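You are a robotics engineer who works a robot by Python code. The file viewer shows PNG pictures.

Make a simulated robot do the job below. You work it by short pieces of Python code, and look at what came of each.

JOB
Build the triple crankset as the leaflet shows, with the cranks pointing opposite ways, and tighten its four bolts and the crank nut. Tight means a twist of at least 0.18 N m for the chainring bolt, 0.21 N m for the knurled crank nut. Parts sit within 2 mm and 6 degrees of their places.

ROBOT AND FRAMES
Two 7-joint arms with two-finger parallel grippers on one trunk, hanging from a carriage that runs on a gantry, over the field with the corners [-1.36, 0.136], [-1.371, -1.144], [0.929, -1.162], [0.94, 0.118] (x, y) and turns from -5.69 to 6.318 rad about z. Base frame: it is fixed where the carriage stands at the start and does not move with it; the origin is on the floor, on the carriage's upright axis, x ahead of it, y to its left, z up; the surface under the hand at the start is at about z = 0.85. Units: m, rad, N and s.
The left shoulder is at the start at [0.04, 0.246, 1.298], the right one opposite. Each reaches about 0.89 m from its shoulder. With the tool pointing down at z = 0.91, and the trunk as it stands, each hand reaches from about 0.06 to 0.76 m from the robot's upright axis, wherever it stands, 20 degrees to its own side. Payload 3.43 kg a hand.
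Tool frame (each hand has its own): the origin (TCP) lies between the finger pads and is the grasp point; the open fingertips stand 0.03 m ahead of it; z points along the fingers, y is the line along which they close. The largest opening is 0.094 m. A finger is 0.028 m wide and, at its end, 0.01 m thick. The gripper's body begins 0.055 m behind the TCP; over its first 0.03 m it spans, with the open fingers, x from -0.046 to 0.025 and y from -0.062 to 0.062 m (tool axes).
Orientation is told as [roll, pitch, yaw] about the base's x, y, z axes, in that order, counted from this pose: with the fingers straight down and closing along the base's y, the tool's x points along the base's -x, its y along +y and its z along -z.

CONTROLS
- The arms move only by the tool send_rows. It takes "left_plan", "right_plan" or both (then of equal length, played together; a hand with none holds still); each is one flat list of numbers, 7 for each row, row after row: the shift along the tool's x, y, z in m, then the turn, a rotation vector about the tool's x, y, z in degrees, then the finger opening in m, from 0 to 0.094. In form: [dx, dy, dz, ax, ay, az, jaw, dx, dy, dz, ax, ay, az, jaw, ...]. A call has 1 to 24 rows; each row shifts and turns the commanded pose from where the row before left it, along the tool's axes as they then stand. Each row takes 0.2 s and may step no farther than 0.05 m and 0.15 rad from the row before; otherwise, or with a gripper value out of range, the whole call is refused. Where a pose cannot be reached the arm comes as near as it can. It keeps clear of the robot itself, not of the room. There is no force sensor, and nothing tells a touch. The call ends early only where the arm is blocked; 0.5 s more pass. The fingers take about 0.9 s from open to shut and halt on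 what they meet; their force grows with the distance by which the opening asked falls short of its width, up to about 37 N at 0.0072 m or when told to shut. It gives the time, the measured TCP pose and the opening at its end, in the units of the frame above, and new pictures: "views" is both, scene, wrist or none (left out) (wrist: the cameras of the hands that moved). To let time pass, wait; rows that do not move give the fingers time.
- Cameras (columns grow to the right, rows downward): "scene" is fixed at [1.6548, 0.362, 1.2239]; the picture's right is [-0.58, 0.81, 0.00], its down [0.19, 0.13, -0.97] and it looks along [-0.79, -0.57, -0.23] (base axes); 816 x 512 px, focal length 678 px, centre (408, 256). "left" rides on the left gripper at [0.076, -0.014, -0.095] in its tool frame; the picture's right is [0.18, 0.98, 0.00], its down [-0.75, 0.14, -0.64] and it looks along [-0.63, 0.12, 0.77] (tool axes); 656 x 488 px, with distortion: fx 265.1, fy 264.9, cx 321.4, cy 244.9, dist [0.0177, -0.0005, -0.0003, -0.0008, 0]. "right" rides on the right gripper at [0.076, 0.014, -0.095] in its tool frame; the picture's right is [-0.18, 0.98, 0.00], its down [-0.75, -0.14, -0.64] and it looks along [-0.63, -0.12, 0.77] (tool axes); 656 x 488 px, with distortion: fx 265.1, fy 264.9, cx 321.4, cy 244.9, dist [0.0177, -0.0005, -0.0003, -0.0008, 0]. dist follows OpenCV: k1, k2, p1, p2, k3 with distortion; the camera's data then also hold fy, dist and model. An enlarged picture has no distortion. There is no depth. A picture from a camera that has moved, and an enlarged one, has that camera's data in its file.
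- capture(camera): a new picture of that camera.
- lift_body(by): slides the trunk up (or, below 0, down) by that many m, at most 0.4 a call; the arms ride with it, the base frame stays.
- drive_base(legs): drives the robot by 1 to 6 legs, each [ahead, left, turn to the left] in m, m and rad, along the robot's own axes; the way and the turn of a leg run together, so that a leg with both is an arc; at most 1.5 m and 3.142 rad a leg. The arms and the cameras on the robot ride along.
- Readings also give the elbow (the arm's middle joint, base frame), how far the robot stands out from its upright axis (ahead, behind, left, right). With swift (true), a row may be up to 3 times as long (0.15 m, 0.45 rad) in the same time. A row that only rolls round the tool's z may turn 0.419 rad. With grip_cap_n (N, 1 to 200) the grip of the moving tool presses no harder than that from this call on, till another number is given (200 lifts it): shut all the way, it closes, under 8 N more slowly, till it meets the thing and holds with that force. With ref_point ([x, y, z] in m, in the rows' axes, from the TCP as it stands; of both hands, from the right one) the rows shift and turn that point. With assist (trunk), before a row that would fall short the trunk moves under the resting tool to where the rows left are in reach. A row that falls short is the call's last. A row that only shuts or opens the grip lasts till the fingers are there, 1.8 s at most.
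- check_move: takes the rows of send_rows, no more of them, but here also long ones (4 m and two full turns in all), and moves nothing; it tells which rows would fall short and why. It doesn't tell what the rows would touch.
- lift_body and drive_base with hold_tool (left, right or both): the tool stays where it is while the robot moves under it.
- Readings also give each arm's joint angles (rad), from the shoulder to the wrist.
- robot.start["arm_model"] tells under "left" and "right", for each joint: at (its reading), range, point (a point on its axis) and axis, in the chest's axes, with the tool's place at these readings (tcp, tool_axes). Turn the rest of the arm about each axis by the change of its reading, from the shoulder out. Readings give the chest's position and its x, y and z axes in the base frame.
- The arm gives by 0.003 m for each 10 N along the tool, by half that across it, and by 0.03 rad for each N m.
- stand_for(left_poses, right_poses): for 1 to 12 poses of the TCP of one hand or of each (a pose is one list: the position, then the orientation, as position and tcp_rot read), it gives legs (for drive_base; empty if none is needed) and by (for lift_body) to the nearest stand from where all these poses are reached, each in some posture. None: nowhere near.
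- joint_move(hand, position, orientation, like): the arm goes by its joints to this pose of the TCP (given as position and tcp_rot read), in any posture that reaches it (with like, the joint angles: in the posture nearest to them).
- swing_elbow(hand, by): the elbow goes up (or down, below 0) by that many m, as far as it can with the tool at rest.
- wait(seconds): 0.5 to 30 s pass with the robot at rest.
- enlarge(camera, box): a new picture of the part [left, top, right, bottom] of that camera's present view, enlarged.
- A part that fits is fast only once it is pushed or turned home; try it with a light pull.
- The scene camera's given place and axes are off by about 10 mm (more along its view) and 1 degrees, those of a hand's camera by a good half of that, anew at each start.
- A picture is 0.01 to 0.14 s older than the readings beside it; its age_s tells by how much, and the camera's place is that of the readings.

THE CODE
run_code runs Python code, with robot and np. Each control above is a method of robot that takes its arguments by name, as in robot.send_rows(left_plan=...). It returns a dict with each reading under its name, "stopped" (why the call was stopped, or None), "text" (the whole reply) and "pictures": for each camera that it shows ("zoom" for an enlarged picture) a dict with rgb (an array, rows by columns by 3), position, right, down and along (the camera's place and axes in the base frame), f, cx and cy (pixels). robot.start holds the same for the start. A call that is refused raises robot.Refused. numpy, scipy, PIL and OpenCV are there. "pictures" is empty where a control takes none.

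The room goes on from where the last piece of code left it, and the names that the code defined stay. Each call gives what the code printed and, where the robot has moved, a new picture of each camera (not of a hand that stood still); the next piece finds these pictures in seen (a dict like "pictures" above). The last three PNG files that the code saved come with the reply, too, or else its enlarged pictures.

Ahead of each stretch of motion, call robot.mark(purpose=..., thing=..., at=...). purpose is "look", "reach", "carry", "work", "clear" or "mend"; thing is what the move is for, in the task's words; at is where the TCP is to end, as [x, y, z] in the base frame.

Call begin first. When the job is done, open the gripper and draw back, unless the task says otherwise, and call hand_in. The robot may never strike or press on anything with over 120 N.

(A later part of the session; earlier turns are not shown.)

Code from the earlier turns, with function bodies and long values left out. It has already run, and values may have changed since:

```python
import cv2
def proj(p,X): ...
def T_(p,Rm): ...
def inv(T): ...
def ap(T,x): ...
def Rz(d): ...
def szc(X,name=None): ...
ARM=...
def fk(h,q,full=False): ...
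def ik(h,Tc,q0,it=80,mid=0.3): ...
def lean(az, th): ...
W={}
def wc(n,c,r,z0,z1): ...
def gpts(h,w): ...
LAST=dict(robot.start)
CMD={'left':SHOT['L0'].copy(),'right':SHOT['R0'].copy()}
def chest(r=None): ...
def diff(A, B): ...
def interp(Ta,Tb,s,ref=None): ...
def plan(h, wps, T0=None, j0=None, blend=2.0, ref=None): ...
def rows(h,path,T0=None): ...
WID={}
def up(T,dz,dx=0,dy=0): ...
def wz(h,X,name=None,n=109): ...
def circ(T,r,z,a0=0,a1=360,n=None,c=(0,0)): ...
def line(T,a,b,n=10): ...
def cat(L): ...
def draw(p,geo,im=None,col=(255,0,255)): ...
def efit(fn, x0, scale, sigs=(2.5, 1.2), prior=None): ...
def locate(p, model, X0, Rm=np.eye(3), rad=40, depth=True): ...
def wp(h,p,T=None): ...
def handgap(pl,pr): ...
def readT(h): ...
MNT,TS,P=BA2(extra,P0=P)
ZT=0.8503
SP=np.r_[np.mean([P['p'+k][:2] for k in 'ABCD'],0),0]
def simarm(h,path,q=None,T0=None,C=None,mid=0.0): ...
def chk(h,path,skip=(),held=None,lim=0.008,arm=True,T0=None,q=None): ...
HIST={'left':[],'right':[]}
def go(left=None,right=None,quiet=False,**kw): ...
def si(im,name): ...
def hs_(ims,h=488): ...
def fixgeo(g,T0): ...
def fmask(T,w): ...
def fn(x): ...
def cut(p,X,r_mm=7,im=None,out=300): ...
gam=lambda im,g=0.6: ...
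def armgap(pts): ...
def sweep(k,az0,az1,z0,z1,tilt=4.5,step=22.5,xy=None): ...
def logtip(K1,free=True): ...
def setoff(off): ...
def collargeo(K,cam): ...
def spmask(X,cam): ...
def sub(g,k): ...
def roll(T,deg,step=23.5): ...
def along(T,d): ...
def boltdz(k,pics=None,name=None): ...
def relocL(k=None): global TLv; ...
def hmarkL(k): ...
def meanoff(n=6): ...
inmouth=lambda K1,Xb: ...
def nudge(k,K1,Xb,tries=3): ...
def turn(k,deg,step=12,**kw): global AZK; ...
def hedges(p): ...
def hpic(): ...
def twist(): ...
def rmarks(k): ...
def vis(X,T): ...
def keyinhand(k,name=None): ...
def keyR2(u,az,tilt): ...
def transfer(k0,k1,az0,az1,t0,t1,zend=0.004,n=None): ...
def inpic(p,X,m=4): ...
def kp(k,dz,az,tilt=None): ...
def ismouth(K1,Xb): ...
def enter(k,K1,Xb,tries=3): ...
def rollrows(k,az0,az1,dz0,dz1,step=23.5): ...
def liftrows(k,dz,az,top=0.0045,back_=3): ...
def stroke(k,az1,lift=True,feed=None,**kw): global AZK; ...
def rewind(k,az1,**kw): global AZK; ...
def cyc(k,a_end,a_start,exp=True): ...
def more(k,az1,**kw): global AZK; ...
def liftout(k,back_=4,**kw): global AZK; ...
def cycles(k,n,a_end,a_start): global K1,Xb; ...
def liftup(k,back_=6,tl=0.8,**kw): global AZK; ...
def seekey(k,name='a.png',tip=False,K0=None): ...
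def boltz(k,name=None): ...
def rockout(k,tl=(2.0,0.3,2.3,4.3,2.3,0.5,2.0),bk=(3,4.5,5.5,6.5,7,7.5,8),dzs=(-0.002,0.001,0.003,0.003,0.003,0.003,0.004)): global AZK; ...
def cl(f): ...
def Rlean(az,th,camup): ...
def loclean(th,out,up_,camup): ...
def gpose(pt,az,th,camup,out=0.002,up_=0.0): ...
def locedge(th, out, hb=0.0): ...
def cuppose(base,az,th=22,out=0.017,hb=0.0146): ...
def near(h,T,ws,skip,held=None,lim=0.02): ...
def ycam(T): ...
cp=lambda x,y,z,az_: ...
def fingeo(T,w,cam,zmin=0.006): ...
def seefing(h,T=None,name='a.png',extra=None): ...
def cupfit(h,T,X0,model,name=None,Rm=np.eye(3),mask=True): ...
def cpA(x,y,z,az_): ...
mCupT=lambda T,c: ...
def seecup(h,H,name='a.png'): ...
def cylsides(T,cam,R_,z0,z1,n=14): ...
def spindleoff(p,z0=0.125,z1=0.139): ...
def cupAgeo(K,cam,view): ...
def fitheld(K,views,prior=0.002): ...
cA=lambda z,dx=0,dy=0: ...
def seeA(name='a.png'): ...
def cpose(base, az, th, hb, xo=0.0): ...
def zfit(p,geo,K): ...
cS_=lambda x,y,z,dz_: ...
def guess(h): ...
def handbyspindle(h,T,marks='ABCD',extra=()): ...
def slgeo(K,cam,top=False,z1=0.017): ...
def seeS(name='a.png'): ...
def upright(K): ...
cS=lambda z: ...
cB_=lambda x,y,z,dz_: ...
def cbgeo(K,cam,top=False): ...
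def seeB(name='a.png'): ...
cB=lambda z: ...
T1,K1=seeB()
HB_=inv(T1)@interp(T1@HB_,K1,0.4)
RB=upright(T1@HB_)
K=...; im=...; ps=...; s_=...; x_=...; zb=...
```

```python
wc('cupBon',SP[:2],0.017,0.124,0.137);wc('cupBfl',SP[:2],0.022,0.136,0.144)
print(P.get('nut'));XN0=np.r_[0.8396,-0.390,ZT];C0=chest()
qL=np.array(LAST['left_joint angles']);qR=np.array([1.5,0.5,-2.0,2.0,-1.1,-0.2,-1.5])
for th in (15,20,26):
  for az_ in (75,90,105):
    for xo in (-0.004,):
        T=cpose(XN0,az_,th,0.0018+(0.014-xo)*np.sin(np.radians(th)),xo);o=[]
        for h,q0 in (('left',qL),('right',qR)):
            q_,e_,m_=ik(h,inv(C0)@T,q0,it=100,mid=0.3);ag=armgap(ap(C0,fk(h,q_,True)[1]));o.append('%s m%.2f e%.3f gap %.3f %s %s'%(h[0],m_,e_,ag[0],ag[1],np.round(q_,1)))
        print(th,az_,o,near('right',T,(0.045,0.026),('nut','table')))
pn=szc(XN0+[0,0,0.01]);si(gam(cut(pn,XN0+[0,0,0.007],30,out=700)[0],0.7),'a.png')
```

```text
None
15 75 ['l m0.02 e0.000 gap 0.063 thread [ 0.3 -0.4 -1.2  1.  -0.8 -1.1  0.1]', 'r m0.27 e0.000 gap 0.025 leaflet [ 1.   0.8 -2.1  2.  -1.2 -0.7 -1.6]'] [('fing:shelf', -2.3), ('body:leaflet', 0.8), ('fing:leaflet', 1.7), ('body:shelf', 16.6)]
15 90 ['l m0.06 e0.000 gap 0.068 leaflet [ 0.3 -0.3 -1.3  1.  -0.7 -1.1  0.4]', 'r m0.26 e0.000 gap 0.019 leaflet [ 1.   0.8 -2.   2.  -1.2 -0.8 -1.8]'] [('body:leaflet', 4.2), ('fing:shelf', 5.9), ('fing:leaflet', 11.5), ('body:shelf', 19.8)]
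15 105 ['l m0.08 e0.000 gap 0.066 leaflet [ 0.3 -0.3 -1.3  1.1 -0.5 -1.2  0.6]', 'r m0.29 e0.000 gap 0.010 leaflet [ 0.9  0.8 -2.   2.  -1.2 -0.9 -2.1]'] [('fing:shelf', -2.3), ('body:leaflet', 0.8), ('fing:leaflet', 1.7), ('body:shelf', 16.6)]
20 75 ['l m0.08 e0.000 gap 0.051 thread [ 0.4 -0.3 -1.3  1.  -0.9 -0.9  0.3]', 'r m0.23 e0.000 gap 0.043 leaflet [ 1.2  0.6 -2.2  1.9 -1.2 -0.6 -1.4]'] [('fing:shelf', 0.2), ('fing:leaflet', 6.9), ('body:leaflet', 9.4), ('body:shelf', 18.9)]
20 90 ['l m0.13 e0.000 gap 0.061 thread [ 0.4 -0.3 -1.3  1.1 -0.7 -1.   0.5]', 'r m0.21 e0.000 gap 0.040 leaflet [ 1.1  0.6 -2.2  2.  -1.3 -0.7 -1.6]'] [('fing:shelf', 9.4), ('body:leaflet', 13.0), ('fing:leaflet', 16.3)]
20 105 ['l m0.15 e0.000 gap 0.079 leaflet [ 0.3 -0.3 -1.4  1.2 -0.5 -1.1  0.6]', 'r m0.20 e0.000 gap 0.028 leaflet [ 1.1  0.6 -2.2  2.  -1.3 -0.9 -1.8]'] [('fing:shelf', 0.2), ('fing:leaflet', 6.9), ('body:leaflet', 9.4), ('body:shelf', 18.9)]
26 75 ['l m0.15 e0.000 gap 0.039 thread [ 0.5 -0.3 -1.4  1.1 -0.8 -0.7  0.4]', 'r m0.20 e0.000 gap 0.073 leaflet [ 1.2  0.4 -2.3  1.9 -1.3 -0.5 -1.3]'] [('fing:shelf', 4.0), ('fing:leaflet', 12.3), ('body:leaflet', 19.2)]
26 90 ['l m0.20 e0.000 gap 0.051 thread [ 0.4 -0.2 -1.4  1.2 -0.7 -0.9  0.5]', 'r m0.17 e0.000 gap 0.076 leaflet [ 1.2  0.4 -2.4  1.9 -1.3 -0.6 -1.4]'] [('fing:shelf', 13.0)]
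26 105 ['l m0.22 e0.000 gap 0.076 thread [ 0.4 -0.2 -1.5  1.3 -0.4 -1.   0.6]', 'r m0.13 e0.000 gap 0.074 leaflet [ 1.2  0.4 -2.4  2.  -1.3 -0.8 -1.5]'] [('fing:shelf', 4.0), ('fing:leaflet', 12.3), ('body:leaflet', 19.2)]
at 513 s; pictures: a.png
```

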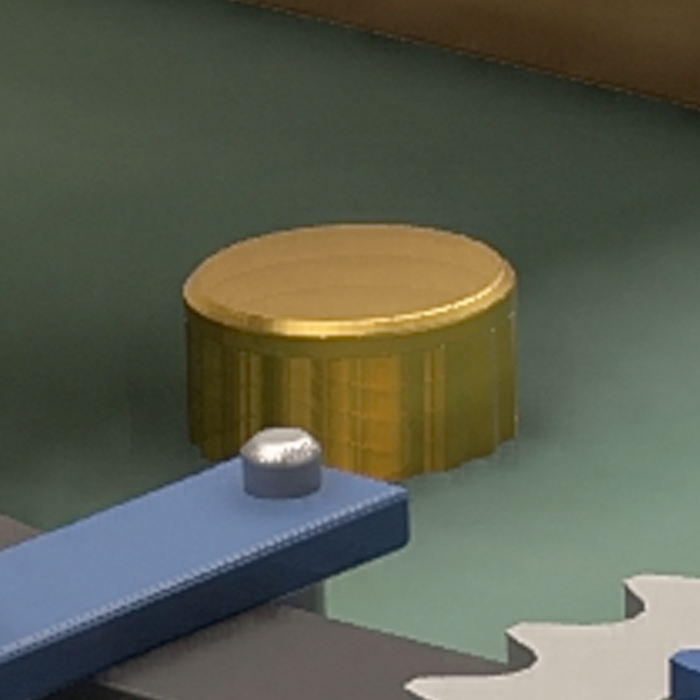

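```python
XNs=np.r_[SP[:2],ZT+0.163]
for h,q0 in (('left',qL),('right',np.array([1.6,0.3,-2.0,2.0,-1.2,-0.2,0]))):
    T=cpose(XNs,120 if h=='left' else 0,0,0.002);q_,e_,m_=ik(h,inv(C0)@T,q0,it=100,mid=0.3);print(h,'upright',np.round(q_,2),round(m_,2),e_)
    for th in (0,24):
        o=[];q1=q_.copy();a0=120 if h=='left' else 0
        for sg in (1,-1):
            q1=q_.copy()
            for d_ in range(0,300,20):
                az_=a0+sg*d_;T=cpose(XNs,az_,th,0.009,-0.004 if th else 0);q1,e_,m_=ik(h,inv(C0)@T,q1,it=60,mid=0.3)
                if e_>1e-3:break
                o.append((az_,round(float(q1[6]),1),round(float(min(np.minimum(q1-ARM[h]['lo'],ARM[h]['hi']-q1)[:6])),2),round(float(armgap(ap(C0,fk(h,q1,True)[1]))[0]),2)))
        print(h,th,sorted(set(o)))
```

```text
left upright [ 1.59 -0.08 -1.99  1.76 -1.15 -0.05  2.35] 0.31 4.502356481095224e-05
left 0 [(-160, -2.5, 0.28, 0.16), (-140, -2.2, 0.3, 0.16), (-120, -1.8, 0.3, 0.16), (-100, -1.5, 0.3, 0.16), (-80, -1.1, 0.3, 0.16), (-60, -0.8, 0.3, 0.16), (-40, -0.4, 0.3, 0.16), (-20, -0.1, 0.3, 0.16), (0, 0.3, 0.3, 0.16), (20, 0.6, 0.31, 0.16), (40, 1.0, 0.31, 0.16), (60, 1.3, 0.31, 0.16), (80, 1.7, 0.31, 0.16), (100, 2.0, 0.31, 0.16), (120, 2.4, 0.32, 0.16), (140, 2.7, 0.29, 0.16)]
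left 24 [(-40, -0.7, 0.02, 0.16), (-20, -0.3, 0.15, 0.16), (0, -0.0, 0.3, 0.16), (20, 0.3, 0.44, 0.16), (40, 0.6, 0.48, 0.16), (60, 1.0, 0.5, 0.16), (80, 1.3, 0.51, 0.16), (100, 1.7, 0.49, 0.16), (120, 2.1, 0.43, 0.16), (140, 2.7, 0.29, 0.16)]
right upright [ 1.65  0.28 -2.09  2.07 -1.09 -0.16  0.16] 0.37 1.876352308592137e-05
right 0 [(-160, 2.9, 0.3, 0.16), (-140, 2.6, 0.33, 0.16), (-120, 2.3, 0.35, 0.16), (-100, 1.9, 0.37, 0.16), (-80, 1.6, 0.37, 0.16), (-60, 1.2, 0.38, 0.16), (-40, 0.9, 0.38, 0.16), (-20, 0.5, 0.38, 0.16), (0, 0.2, 0.38, 0.16), (20, -0.2, 0.38, 0.16), (40, -0.5, 0.38, 0.16), (60, -0.9, 0.38, 0.16), (80, -1.2, 0.38, 0.16), (100, -1.6, 0.38, 0.16), (120, -1.9, 0.39, 0.16), (140, -2.3, 0.4, 0.16), (160, -2.6, 0.42, 0.16), (180, -2.9, 0.38, 0.16)]
right 24 [(-140, 2.3, 0.2, 0.08), (-120, 1.8, 0.23, 0.07), (-100, 1.4, 0.3, 0.08), (-80, 1.0, 0.39, 0.1), (-60, 0.8, 0.46, 0.12), (-40, 0.5, 0.44, 0.15), (-20, 0.2, 0.41, 0.16), (0, -0.1, 0.39, 0.16), (20, -0.4, 0.35, 0.16), (40, -0.6, 0.32, 0.16), (60, -0.9, 0.28, 0.16), (80, -1.1, 0.22, 0.16), (100, -1.3, 0.19, 0.16), (120, -1.5, 0.18, 0.16), (140, -1.8, 0.19, 0.16), (160, -2.1, 0.23, 0.16), (180, -2.5, 0.25, 0.16)]
at 513 s; pictures: none, as the robot has not moved
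```

```python
Tg=guess('right');Tq=seefing('right',Tg,name='b.png')
XH=np.r_[1.192,-0.369,ZT+0.016]
p1=wp('right',wz('right',XH,n=130),Tq);p2=wp('right',wz('right',XH+[0,0.065,0],n=160),Tq)
def rect(p,c,half,z,s=10):
    # top view of the plane z, s px per mm, x to the right, y up
    n=int(2*half*1000*s);g=(np.arange(n)+.5)/s/1000-half;X=np.stack([c[0]+np.tile(g,n),c[1]-np.repeat(g,n),np.full(n*n,z)],1);uv=proj(p,X).astype(np.float32).reshape(n,n,2)
    return cv2.remap(p['rgb'],uv[...,0],uv[...,1],cv2.INTER_CUBIC)
i1=gam(rect(p1,XH,0.03,XH[2],15),0.6);i2=gam(rect(p2,XH+[0,0.065,0],0.03,XH[2],15),0.6)
for im in (i1,i2):
    cv2.line(im,(450,0),(450,899),(0,255,255),1);cv2.line(im,(0,450),(899,450),(0,255,255),1)
si(np.hstack([i1,i2]),'a.png')
```

```text
finger fit [-0.26  0.53 -0.41] 0.62 true-cmd [ 2.71  1.64 -1.24  0.1  -0.06  0.37]
at 513 s; pictures: b.png, a.png
```

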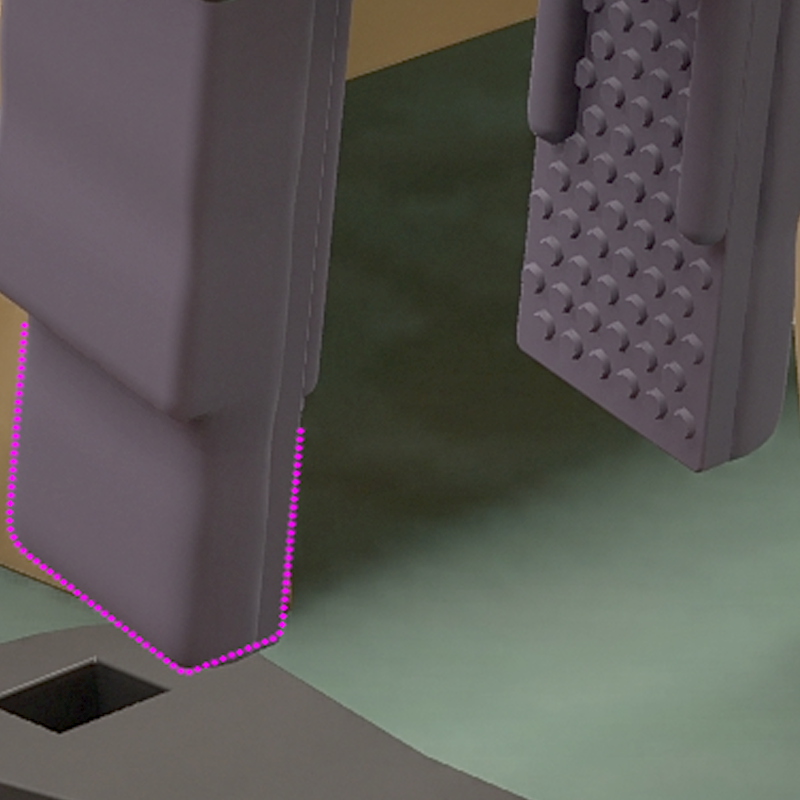

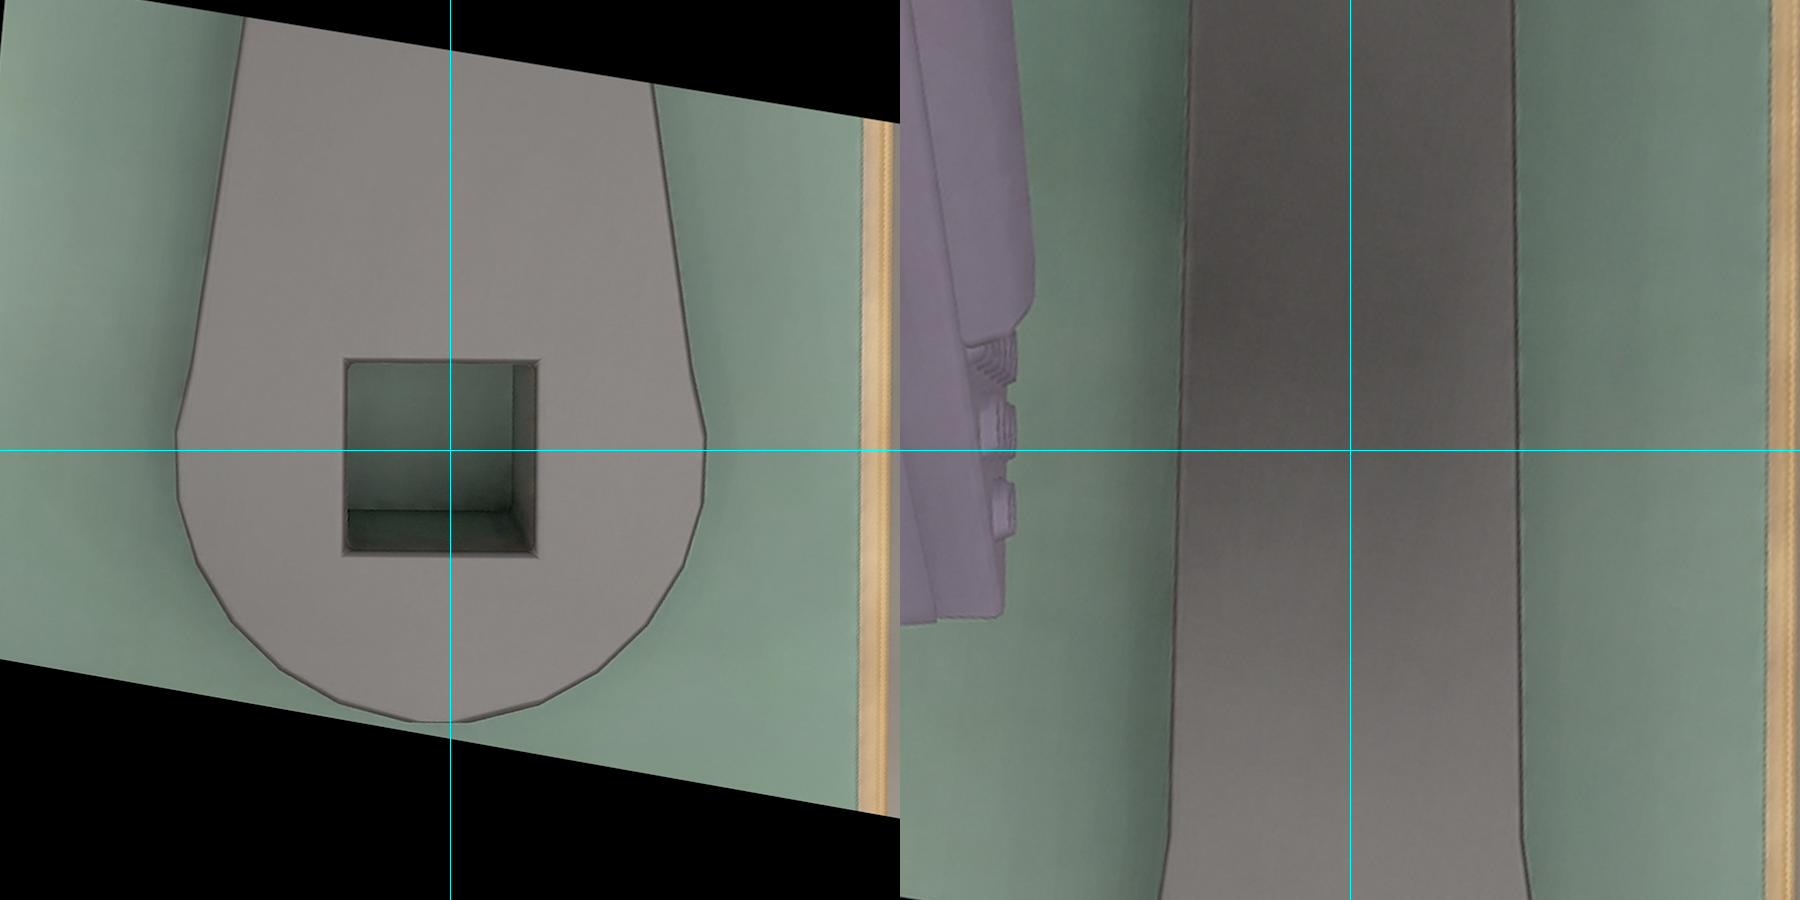

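```python
HIST['right'][-1]['true']=Tq.copy();CMD['right']=T_(0.6*Tq[:3,3]+0.4*CMD['right'][:3,3],Tq[:3,:3])
XH=np.r_[1.1914,-0.3695,ZT+0.016]
TgC=cpose([1.1919,-0.307,ZT],-90.48,-15,0.0022+0.014*np.sin(np.radians(15)))
pr=plan('right',[(up(TgC,0.008),0.02,0.042),(TgC,0.006,0.04)],blend=1.0);print(chk('right',pr,skip=('crank',)))
THN=26;XON=0.002;HBN=0.0018+(0.014-XON)*np.sin(np.radians(THN))
TgN=cpose(XN0,90,THN,HBN,XON);TpN=along(TgN,-0.035);print(near('left',TgN,(0.045,0.027),('nut',)))
T0=up(CMD['left'],0.001);pl0=[(up(CMD['left'],0.0005),0.052),(T0,0.058)]
pl1=plan('left',[(along(T0,-0.05),0.025,0.058),(T_([0.87,-0.19,1.07],lean(100,24)),0.042,0.05),(up(TpN,0.075,0,0.03),0.042,0.046),(TpN,0.025,0.046)],T0=T0,j0=0.058)
WID['left']=0;r_=chk('left',pl0[1:]+pl1,skip=());print(len(pl1),handgap(pl1,pr))
print(robot.check_move(left_plan=rows('left',pl0+pl1))['text'])
```

```text
right 5 rows; near: [(2.2, 4, 'fing', 'table')] | arm gap 0.066 keyhandle, ik err 0.0000, margin 0.25 [ 1.25 -0.01 -2.31  0.61 -1.04  0.18  0.83]
(2.2, np.float64(0.06645248835240544), np.float64(1.893421677487102e-07))
[('fing:table', 1.8), ('fing:shelf', 8.2), ('fing:leaflet', 16.7), ('body:leaflet', 18.3)]
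left 15 rows; near: [(-4.0, 0, 'fing', 'cupBfl'), (-2.5, 0, 'fing', 'cupBon'), (6.0, 0, 'fing', 'spindle')] | arm gap 0.098 thread, ik err 0.0000, margin 0.13 [ 0.94 -0.28 -1.93  1.32 -0.72 -0.51  1.36]
14 0.17529922676442863
every row is in reach
at 513 s; pictures: scene
```

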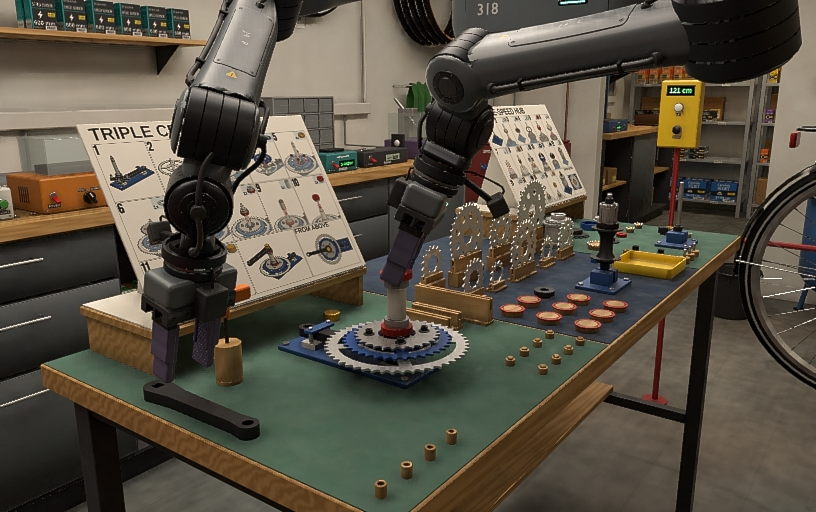

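```python
robot.mark(purpose='clear',thing='second bearing cup, on the sleeve',at=list(map(float,T0[:3,3])));go(left=pl0,quiet=True);print(LAST['left_width'])
robot.mark(purpose='reach',thing='crank (right hand) and crank nut (left hand)',at=list(map(float,TgC[:3,3])))
go(left=pl1,right=[(CMD['right'],0.046)]*8+pr)
KB=T_([SP[0],SP[1],ZT+0.124],np.eye(3));ps=szc(KB[:3,3]);x_,s_,im=zfit(ps,cbgeo(KB,ps['position']),KB);print('cupB side, base z',x_*1000+[0,124],s_);si(im,'a.png')
Tq=seefing('right',guess('right'),name='b.png')
```

```text
0.0584
left pos [ 0.8375 -0.3645  0.917 ] read-cmd [-1.29 -1.58  0.2   0.29  0.25 -0.04] w 0.0457 q [ 0.93 -0.28 -1.93  1.31 -0.74 -0.5   1.35] elb [0.912 0.022 1.238]
right pos [ 1.1902 -0.2984  0.8859] read-cmd [-1.26  0.26  0.07 -0.19  0.01 -0.44] w 0.049 q [ 1.23 -0.01 -2.26  0.57 -1.08  0.14  0.79] elb [ 0.973 -0.32   1.304]
cupB side, base z [  0.0779 123.9764] 0.5323739868813064
finger fit [-0.07 -0.09  0.44] 0.66 true-cmd [-0.15  0.09  0.68 -0.13  0.   -0.48]
at 519 s; pictures: scene, right, left, a.png, b.png
```

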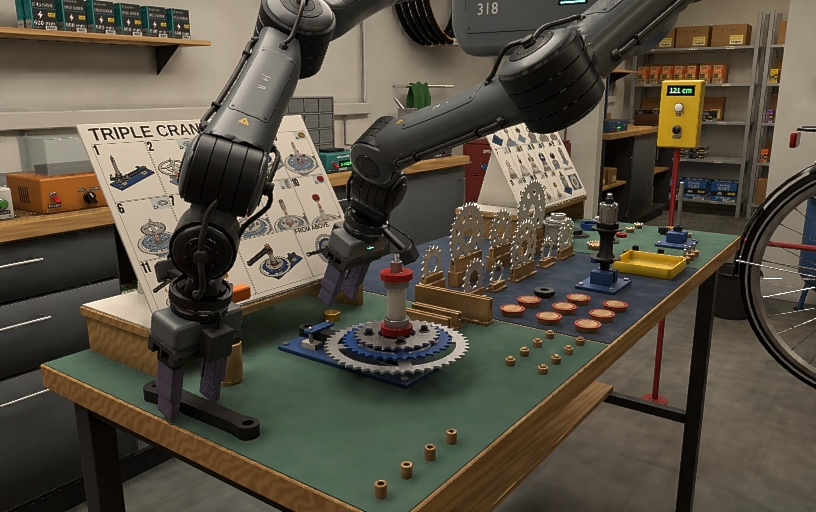

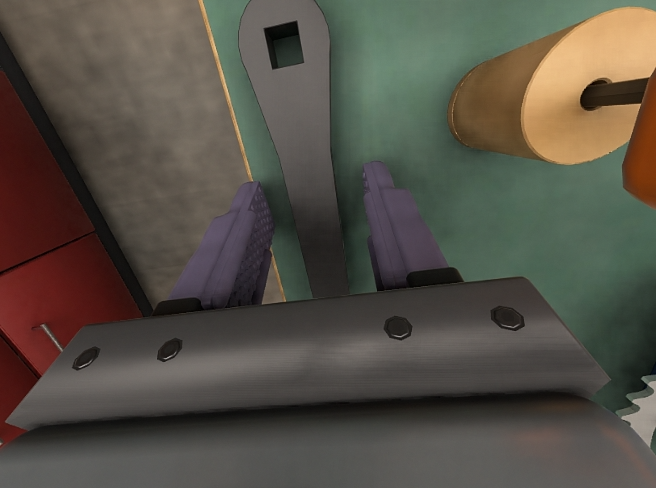

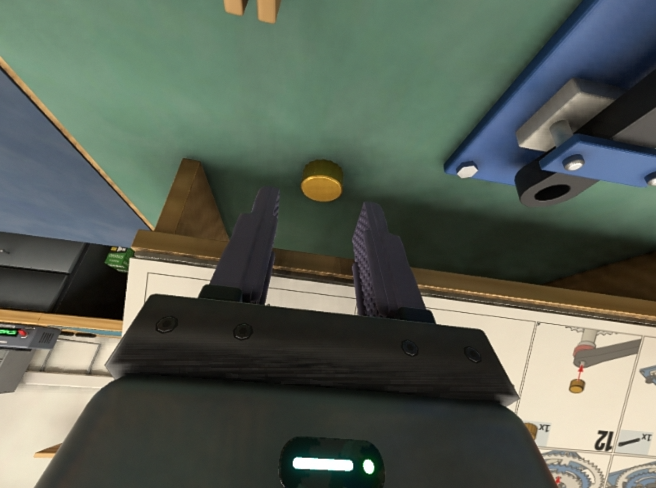

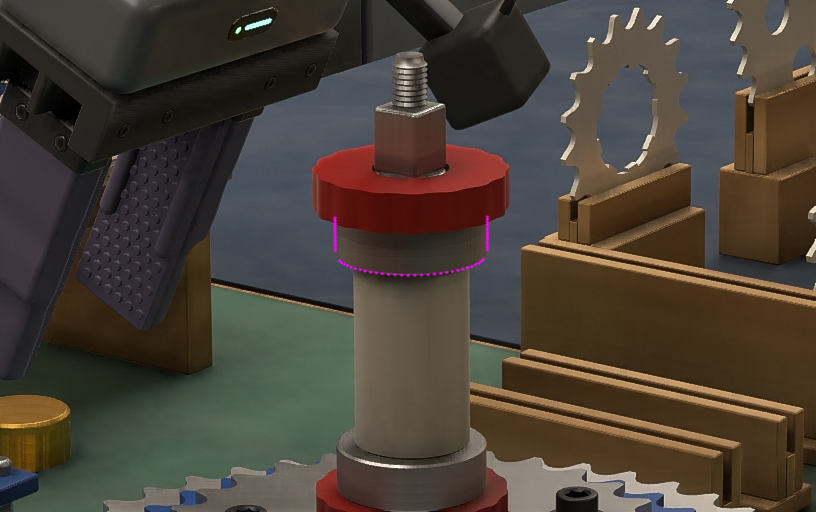

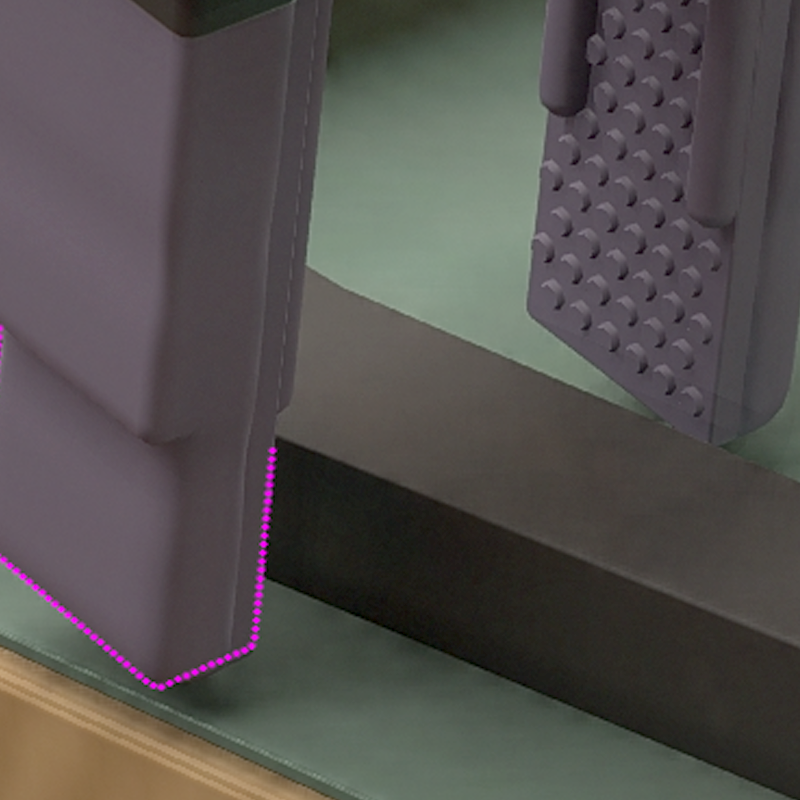

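```python
HIST['right'][-1]['true']=Tq.copy();TqC=Tq.copy()
TL_=seefing('left',guess('left'),name='b.png')
def nutgeo(K,cam,R_=0.0142,H_=0.014,bottom=True):
    c=ap(inv(K),cam);az=np.degrees(np.arctan2(c[1],c[0]));L_=[circ(K,R_-0.001,H_),circ(K,R_,H_-0.001,az-85,az+85),cylsides(K,cam,R_,0.001,H_-0.0012,14)]
    if bottom:L_.append(circ(K,R_-0.0002,0.0,az-70,az+70))
    return cat(L_)
ps=szc(XN0+[0,0,0.007]);p1=wp('left',wz('left',XN0+[0,0,0.007]),TL_)
f_=lambda x:[(p,nutgeo(T_(XN0+[x[0],x[1],0],np.eye(3)),p['position'],x[2],x[3])) for p in (ps,p1)]
x_,s_=efit(f_,[0,0,0.0142,0.014],[3e-4,3e-4,1e-4,2e-4],sigs=(8,4,2,1.2));print(x_*1000,s_)
im1,im2=[draw(p,g) for p,g in f_(x_)];si(hs_([im1,im2]),'a.png')
XN=XN0+[x_[0],x_[1],0];RN,HN=x_[2],x_[3]
pw=wp('left',wz('left',[0.84,-0.394,ZT+0.065],n=200),TL_);I=np.eye(4)
im=draw(pw,cat([line(I,np.array([0.78,-0.394,ZT+z_]),np.array([0.9,-0.394,ZT+z_]),60) for z_ in (0.055,0.075)]));si(gam(im,0.7),'c.png')
```

```text
finger fit [ 0.04 -0.6   1.31] 0.55 true-cmd [-0.67 -1.71  1.75  0.27  0.21  0.  ]
[ 0.583  -0.0823 13.8815 14.3487] 1.3673540605031789
at 519 s; pictures: b.png, a.png, c.png
```

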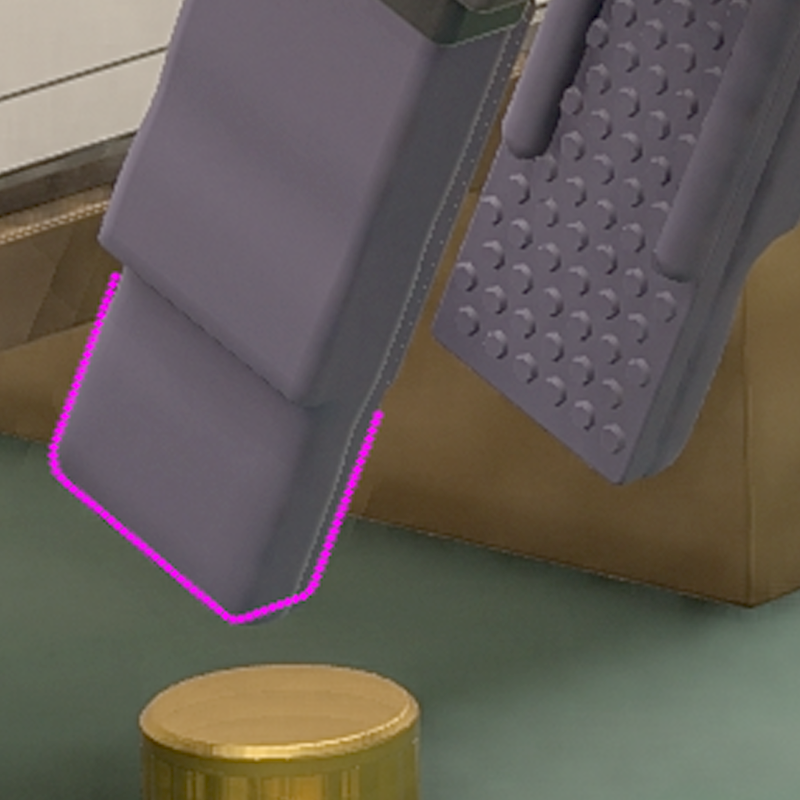

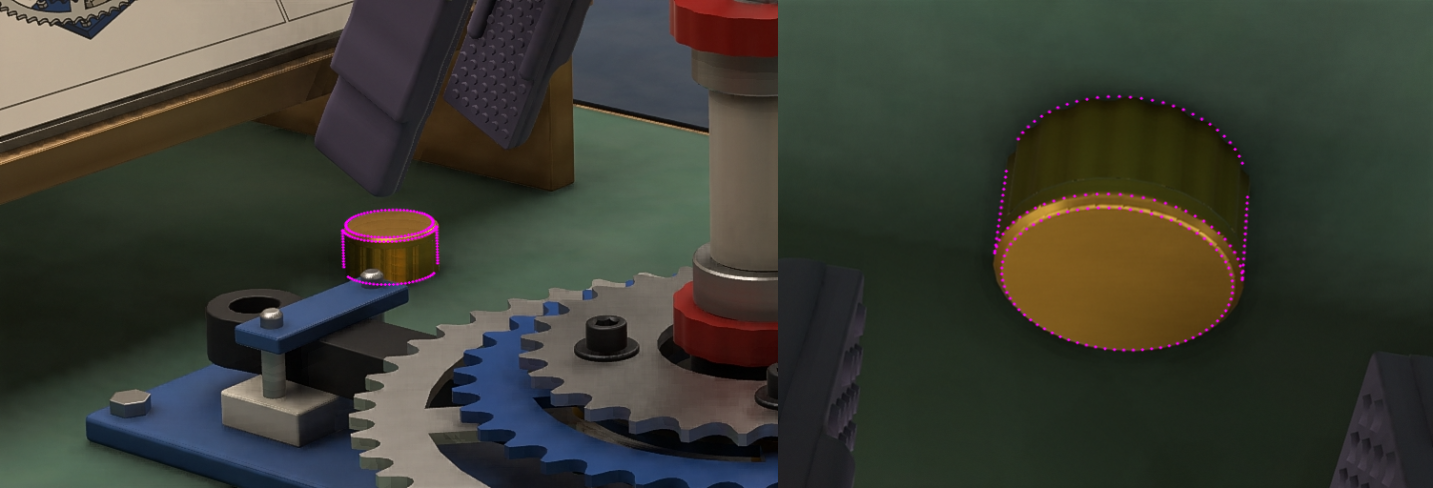

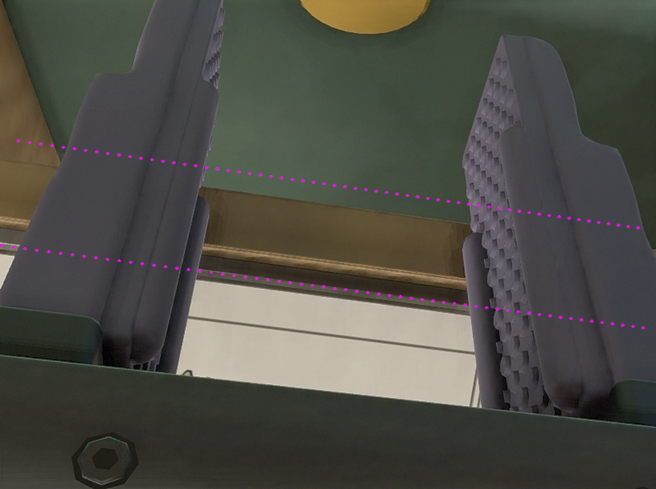

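```python
HIST['left'][-1]['true']=TL_.copy();CMD['left']=T_(0.6*TL_[:3,3]+0.4*CMD['left'][:3,3],TL_[:3,:3])
TgN=cpose(XN,90,THN,HBN,XON)
pl_=plan('left',[(along(TgN,-0.006),0.014,0.046),(TgN,0.005,0.046)],blend=1.0);print(chk('left',pl_,skip=('nut',)))
go(left=pl_,right=[(CMD['right'],0.0)],grip_cap_n=200)
TL_=seefing('left',guess('left'),name='b.png')
p1=wp('left',wz('left',XN+[0,0,0.007]),TL_);uv,X,s_=locate(p1,lambda T,c:nutgeo(T,c,RN,HN),XN,rad=30,depth=False);print('nut seen off',((X-XN)*1000).round(2),s_)
print(LAST['right_width'])
```

```text
left 5 rows; near: [(1.8, 4, 'fing', 'table'), (7.5, 0, 'fing', 'shelf')] | arm gap 0.083 thread, ik err 0.0000, margin 0.06 [ 0.88 -0.34 -1.98  1.16 -0.65 -0.45  1.28]
(1.8, np.float64(0.0828531011474678), np.float64(4.875705379325042e-08))
left pos [ 0.8394 -0.3802  0.8837] read-cmd [ 0.07 -0.69 -1.69 -0.06 -0.01  0.08] w 0.0457 q [ 0.83 -0.32 -1.92  1.15 -0.66 -0.49  1.21] elb [0.883 0.007 1.217]
right pos [ 1.1905 -0.2993  0.8863] read-cmd [-0.92 -0.27  0.48 -0.22 -0.01 -0.26] w 0.0228 q [ 1.23 -0.01 -2.26  0.57 -1.08  0.14  0.78] elb [ 0.973 -0.32   1.304]
finger fit [-1.44  0.43  3.75] 0.5 true-cmd [-1.19 -0.06  2.86 -0.13 -0.    0.1 ]
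nut seen off [-0.67 -0.75  1.46] 0.5219516772316862
0.0228
at 520 s; pictures: scene, right, left, b.png
```

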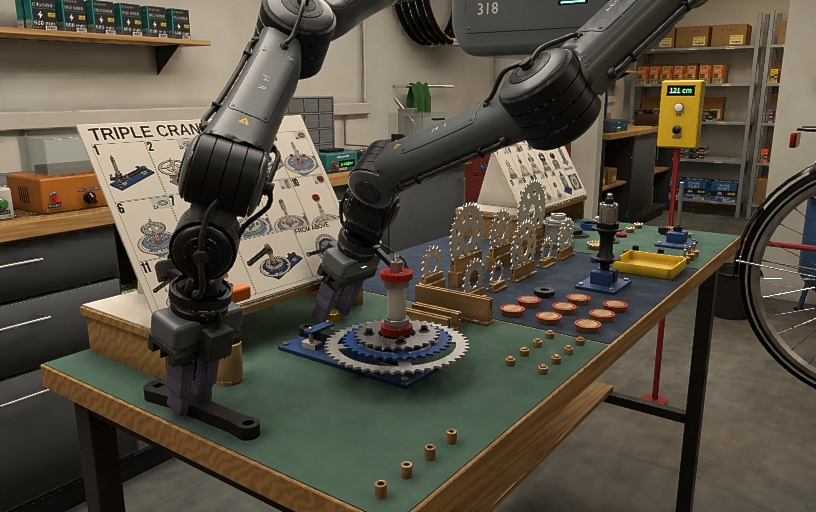

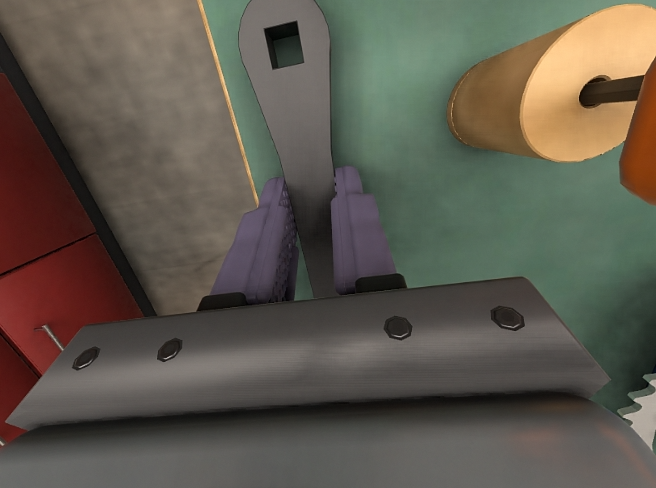

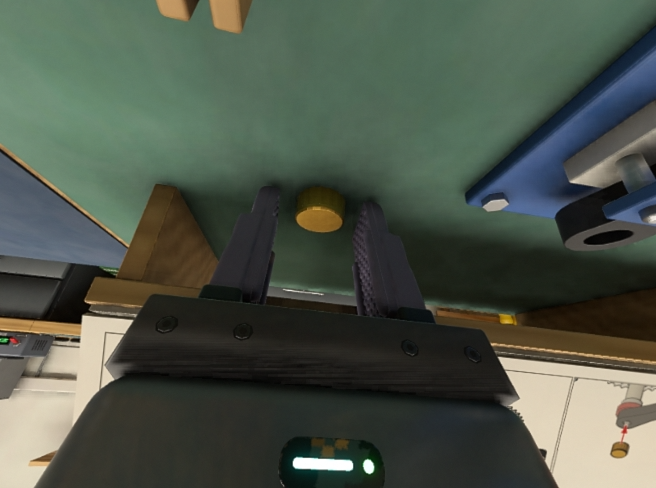

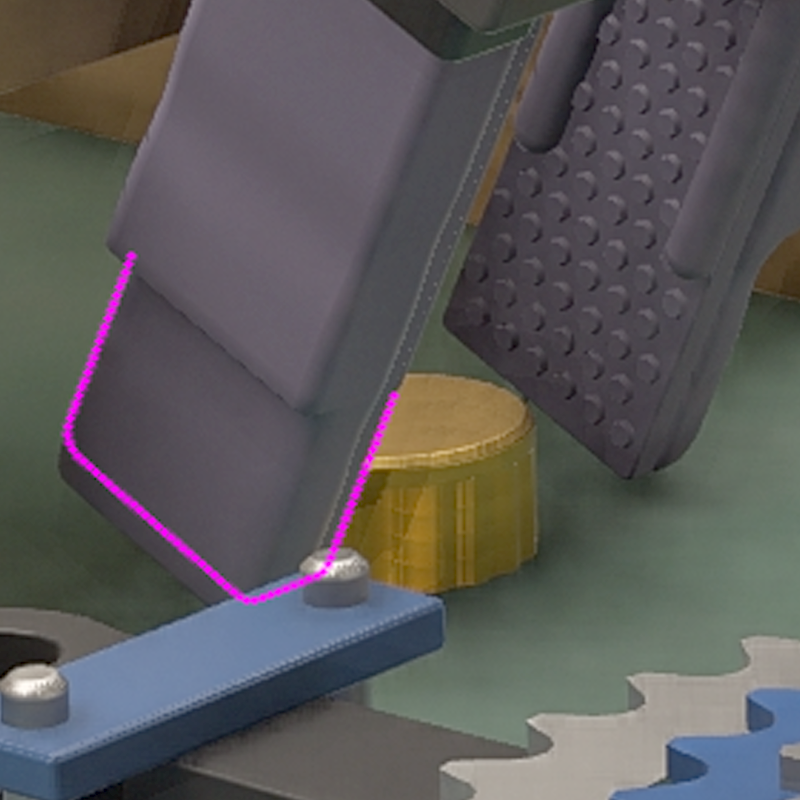

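```python
go(left=[(CMD['left'],0.0)],grip_cap_n=18);WID['left']=LAST['left_width'];WID['right']=LAST['right_width']
TL_=guess('left');p1=wp('left',wz('left',XN+[0,0,0.007]),TL_)
g0=nutgeo(T_(XN,np.eye(3)),p1['position'],RN,HN);g0=sub(g0,fmask(TL_,LAST['left_width'])(g0[0],p1['position']));m_=fixgeo(g0,T_(XN,np.eye(3)))
x_,s_=efit(lambda x:[(p1,m_(T_(XN+[x[0],x[1],0],np.eye(3))))],np.zeros(2),[3e-4,3e-4],sigs=(10,5,2.5,1.2));print('nut',x_*1000,s_)
HNt=inv(TL_)@T_(XN+[x_[0],x_[1],0],np.eye(3));print((HNt[:3,3]*1000).round(2));i1=draw(p1,m_(T_(XN+[x_[0],x_[1],0],np.eye(3))))
def sqgeo(K,h_,z,sides='NSEW',n=22):
    L_=[];m=h_*0.85
    for s_,a_,b_ in (('N',[-m,h_],[m,h_]),('S',[-m,-h_],[m,-h_]),('E',[h_,-m],[h_,m]),('W',[-h_,-m],[-h_,m])):
        if s_ in sides:L_.append(line(K,np.r_[a_,z],np.r_[b_,z],n))
    return cat(L_)
def crankgeo(K,cam):
    # K: bottom centre of the square hole, y towards the pedal end
    c=ap(inv(K),cam);far=('S' if c[1]>0.007 else '')+('N' if c[1]<-0.007 else '')+('W' if c[0]>0.007 else '')+('E' if c[0]<-0.007 else '')
    return cat([sqgeo(K,0.00635,0.016)]+([sqgeo(K,0.0063,0.0,far,12)] if far else [])+[line(K,np.array([s_*0.0166,0.007,0.016]),np.array([s_*0.0124,0.034,0.016]),25) for s_ in (-1,1)])
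TR_=T_(0.5*guess('right')[:3,3]+0.5*TqC[:3,3],guess('right')[:3,:3]);KC=T_([XH[0],XH[1],ZT],Rz(-0.48));p2=wp('right',wz('right',XH+[0,0.012,0],n=150),TR_)
m2=fixgeo(crankgeo(KC,p2['position']),KC);mk=lambda x:T_(KC[:3,3]+[x[0],x[1],0],Rz(x[2])@KC[:3,:3])
x2,s_=efit(lambda x:[(p2,m2(mk(x)))],np.zeros(3),[2e-4,2e-4,0.3],sigs=(8,4,2,1.2));print('crank',x2*[1000,1000,1],s_);HC=inv(TR_)@mk(x2);print((HC[:3,3]*1000).round(2))
si(hs_([gam(i1,0.7),gam(draw(p2,m2(mk(x2))),0.7)]),'a.png')
```

```text
left pos [ 0.8401 -0.3789  0.8848] read-cmd [ 0.67 -0.91 -0.69 -0.16 -0.    0.1 ] w 0.0272 q [ 0.83 -0.32 -1.92  1.14 -0.66 -0.49  1.2 ] elb [0.883 0.007 1.217]
nut [0.5574 2.1129] 0.6032800145964022
[ 7.56 -0.13 34.96]
crank [-0.1344  0.6579 -0.4273] 0.7637466289001356
[57.91 -0.14 52.39]
at 522 s; pictures: scene, left, a.png
```

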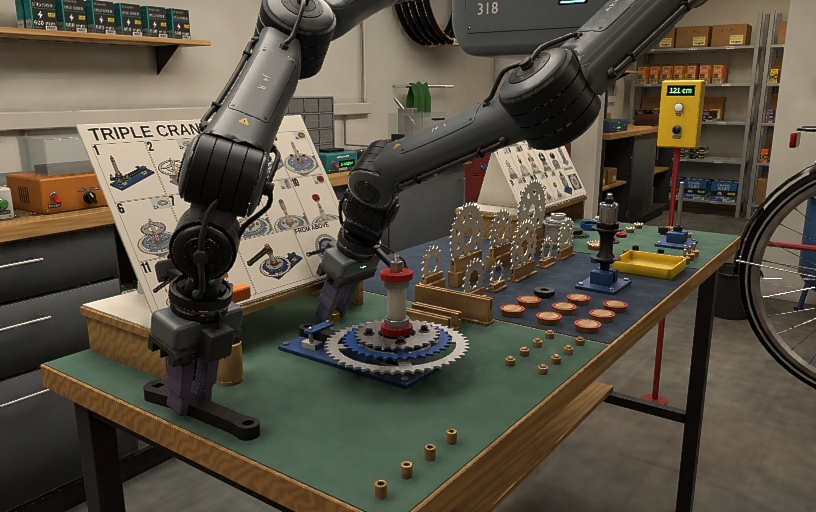

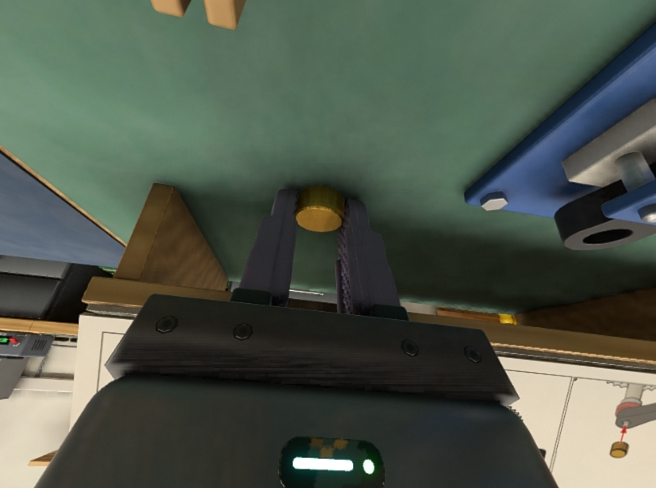

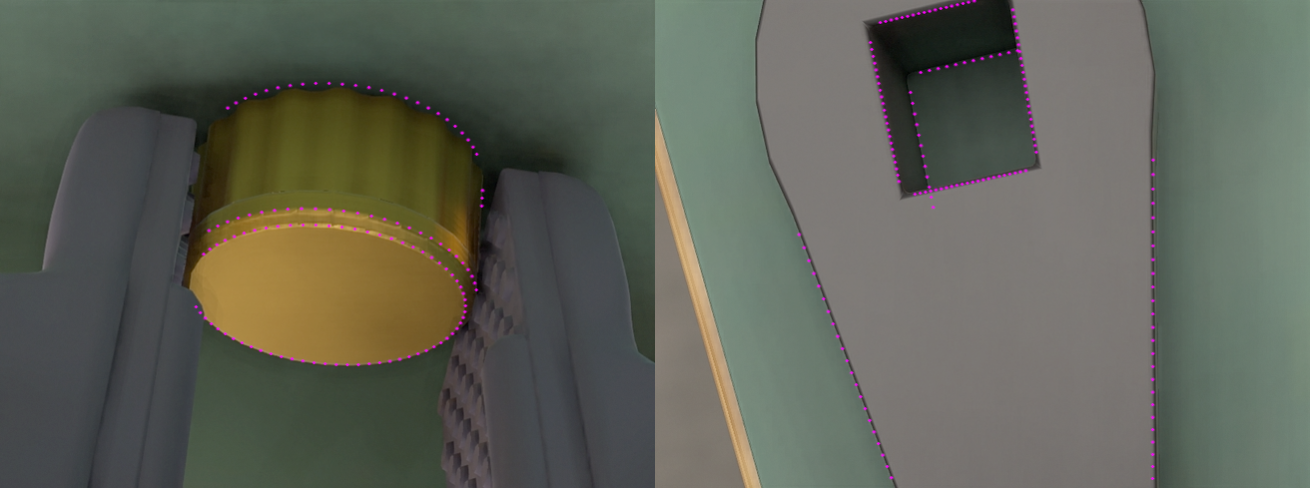

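```python
W.pop('nut');W.pop('crank');CMD['right']=T_(0.6*TR_[:3,3]+0.4*CMD['right'][:3,3],TR_[:3,:3]);CMD['left']=T_(0.6*TL_[:3,3]+0.4*CMD['left'][:3,3],TL_[:3,:3])
ys=np.linspace(-0.018,0.186,52);hw=np.interp(ys,[-0.018,-0.012,0,0.036,0.14,0.17,0.186],[0.004,0.013,0.018,0.012,0.010,0.015,0.004])
CRP=np.vstack([np.c_[s_*hw,ys,np.full(len(ys),z_)] for s_ in (-1,1) for z_ in (0,0.016)]);heldC=ap(HC,CRP)
NUP=np.vstack([np.c_[0.014*np.cos(np.linspace(0,2*np.pi,30)),0.014*np.sin(np.linspace(0,2*np.pi,30)),np.full(30,z_)] for z_ in (0,0.014)]);heldN=ap(HNt,NUP)
cC_=lambda x,y,z,yaw=-0.47:T_([x,y,ZT+z],Rz(yaw))@inv(HC)
KC0=TR_@HC
pr=plan('right',[(cC_(KC0[0,3]+0.001,KC0[1,3],0.02),0.012),(cC_(1.195,-0.33,0.10),0.035),(cC_(1.15,-0.24,0.18),0.042),(cC_(SP[0]+0.02,SP[1]-0.003,0.184),0.04),(cC_(SP[0],SP[1],0.175),0.012)])
print(chk('right',pr,held=heldC,skip=('table',),lim=0.015))
cN_=lambda x,y,z,dz_:T_([x,y,ZT+z],Rz(dz_))@inv(HNt)
def armpts(pts):
    s_=np.linspace(0,1,10)[:,None];return np.vstack([pts[a_]+(pts[b_]-pts[a_])*s_ for a_,b_ in((1,3),(3,4),(4,5))])
def armarm(pl,pr):
    n=max(len(pl),len(pr));pl=pl+[pl[-1]]*(n-len(pl));pr=pr+[pr[-1]]*(n-len(pr));ol=simarm('left',pl);or_=simarm('right',pr);o=[]
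    for a_,b_,l_,r_ in zip(ol,or_,pl,pr):
        A_=np.vstack([armpts(a_[3]),ap(l_[0],np.c_[np.zeros((6,2)),np.linspace(-0.08,-0.22,6)])]);B_=np.vstack([armpts(b_[3]),ap(r_[0],np.c_[np.zeros((6,2)),np.linspace(-0.08,-0.22,6)])])
        o.append(round(float(np.linalg.norm(A_[:,None]-B_[None],axis=2).min()),3))
    return o
for wait in ((0.78,-0.17),(0.78,-0.08),(0.80,0.0),(0.76,0.0)):
    pl_=plan('left',[(along(CMD['left'],-0.05),0.018),(cN_(0.82,-0.28,0.13,5),0.042),(cN_(wait[0],wait[1],0.17,15),0.042)])
    print(wait,chk('left',pl_,held=heldN,skip=('table',)),handgap(pl_,pr),armarm(pl_,pr))
```

```text
right 16 rows; near: [(10.3, 13, 'held', 'thread')] | arm gap 0.069 keyhandle, ik err 0.0000, margin 0.00 [ 1.56 -0.09 -1.94  1.75 -1.46 -0.    1.84]
(10.3, np.float64(0.06937802724266484), np.float64(3.612570705653438e-05))
left 11 rows; near: [(7.7, 1, 'fing', 'shelf')] | arm gap 0.080 thread, ik err 0.0000, margin 0.07 [ 1.    0.14 -1.76  2.32 -1.4  -0.93  2.28]
(0.78, -0.17) (7.7, np.float64(0.07984357229859584), np.float64(1.5044624464318873e-07)) 0.08668207279597986 [0.219, 0.222, 0.229, 0.239, 0.247, 0.251, 0.255, 0.265, 0.271, 0.245, 0.209, 0.17, 0.137, 0.118, 0.11, 0.107]
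left 13 rows; near: [(7.7, 1, 'fing', 'shelf')] | arm gap 0.080 thread, ik err 0.0075, margin 0.00 [ 0.99  0.52 -1.8   2.51 -1.18 -0.97  1.97]
(0.78, -0.08) (7.7, np.float64(0.07985608193526295), np.float64(0.007547811385296799)) 0.07959401348203726 [0.219, 0.222, 0.228, 0.238, 0.247, 0.251, 0.257, 0.268, 0.27, 0.251, 0.232, 0.21, 0.179, 0.159, 0.151, 0.148]
left 15 rows; near: [(7.7, 1, 'fing', 'shelf')] | arm gap 0.080 thread, ik err 0.0532, margin 0.00 [ 0.91  1.04 -1.75  2.51 -0.8  -0.81  1.33]
(0.8, 0.0) (7.7, np.float64(0.07982551920018069), np.float64(0.05323015180995384)) 0.0971929681735056 [0.219, 0.222, 0.229, 0.239, 0.248, 0.251, 0.257, 0.264, 0.263, 0.241, 0.218, 0.2, 0.197, 0.207, 0.205, 0.202]
left 15 rows; near: [(7.7, 1, 'fing', 'shelf')] | arm gap 0.080 thread, ik err 0.0876, margin 0.00 [ 0.81  1.1  -1.83  2.51 -0.62 -0.94  1.13]
(0.76, 0.0) (7.7, np.float64(0.07984537867303038), np.float64(0.0875847584279055)) 0.12567092127364116 [0.219, 0.222, 0.229, 0.239, 0.247, 0.251, 0.257, 0.269, 0.271, 0.252, 0.235, 0.219, 0.215, 0.24, 0.239, 0.236]
at 522 s; pictures: none, as the robot has not moved
```

```python
for wait,dz_,dl in (((0.86,0.03),15,3),((0.87,0.06),15,3),((0.88,0.09),10,4),((0.84,0.0),20,3)):
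    pl_=plan('left',[(along(CMD['left'],-0.05),0.018),(cN_(0.835,-0.28,0.13,5),0.045),(cN_(wait[0],wait[1],0.16,dz_),0.045)]);prd=[(CMD['right'],0.0)]*dl+pr
    print(wait,chk('left',pl_,held=heldN,skip=('table',)),handgap(pl_,prd),armarm(pl_,prd), round(float(np.linalg.norm(ap(pr[-1][0],heldC)[:,None]-ap(pl_[-1][0],np.vstack(list(gpts('left',0.027).values()))[::4])[None],axis=2).min()),3))
```

```text
left 15 rows; near: [(7.7, 1, 'fing', 'shelf')] | arm gap 0.080 thread, ik err 0.0000, margin 0.03 [ 1.02  1.13 -1.73  2.49 -0.77 -0.58  1.23]
(0.86, 0.03) (7.7, np.float64(0.0798056831564049), np.float64(1.6010505342534717e-07)) 0.08388589206997774 [0.215, 0.207, 0.198, 0.193, 0.2, 0.217, 0.242, 0.271, 0.293, 0.304, 0.308, 0.304, 0.29, 0.269, 0.239, 0.209, 0.192, 0.185, 0.183] 0.055
left 16 rows; near: [(7.7, 1, 'fing', 'shelf')] | arm gap 0.080 thread, ik err 0.0000, margin 0.04 [ 1.03  1.25 -1.72  2.47 -0.74 -0.48  1.13]
(0.87, 0.06) (7.7, np.float64(0.0797574310329145), np.float64(1.2538762632375595e-07)) 0.10198138804559702 [0.215, 0.207, 0.198, 0.194, 0.2, 0.216, 0.239, 0.267, 0.288, 0.298, 0.301, 0.294, 0.28, 0.264, 0.247, 0.226, 0.21, 0.204, 0.202] 0.062
left 16 rows; near: [(7.8, 0, 'fing', 'shelf')] | arm gap 0.080 thread, ik err 0.0000, margin 0.08 [ 1.06  1.33 -1.72  2.43 -0.76 -0.33  0.98]
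(0.88, 0.09) (7.8, np.float64(0.07988765778709042), np.float64(8.808155035388837e-08)) 0.12412636941919229 [0.214, 0.207, 0.197, 0.188, 0.189, 0.204, 0.235, 0.272, 0.303, 0.324, 0.332, 0.334, 0.323, 0.309, 0.294, 0.27, 0.244, 0.23, 0.225, 0.224] 0.074
left 14 rows; near: [(7.7, 1, 'fing', 'shelf')] | arm gap 0.080 thread, ik err 0.0060, margin 0.00 [ 0.97  1.01 -1.75  2.51 -0.79 -0.76  1.4 ]
(0.84, 0.0) (7.7, np.float64(0.07986099897254978), np.float64(0.006012699796010908)) 0.07085930664557734 [0.215, 0.207, 0.197, 0.193, 0.2, 0.217, 0.245, 0.278, 0.302, 0.316, 0.324, 0.324, 0.308, 0.275, 0.237, 0.204, 0.185, 0.178, 0.175] 0.071
at 522 s; pictures: none, as the robot has not moved
```

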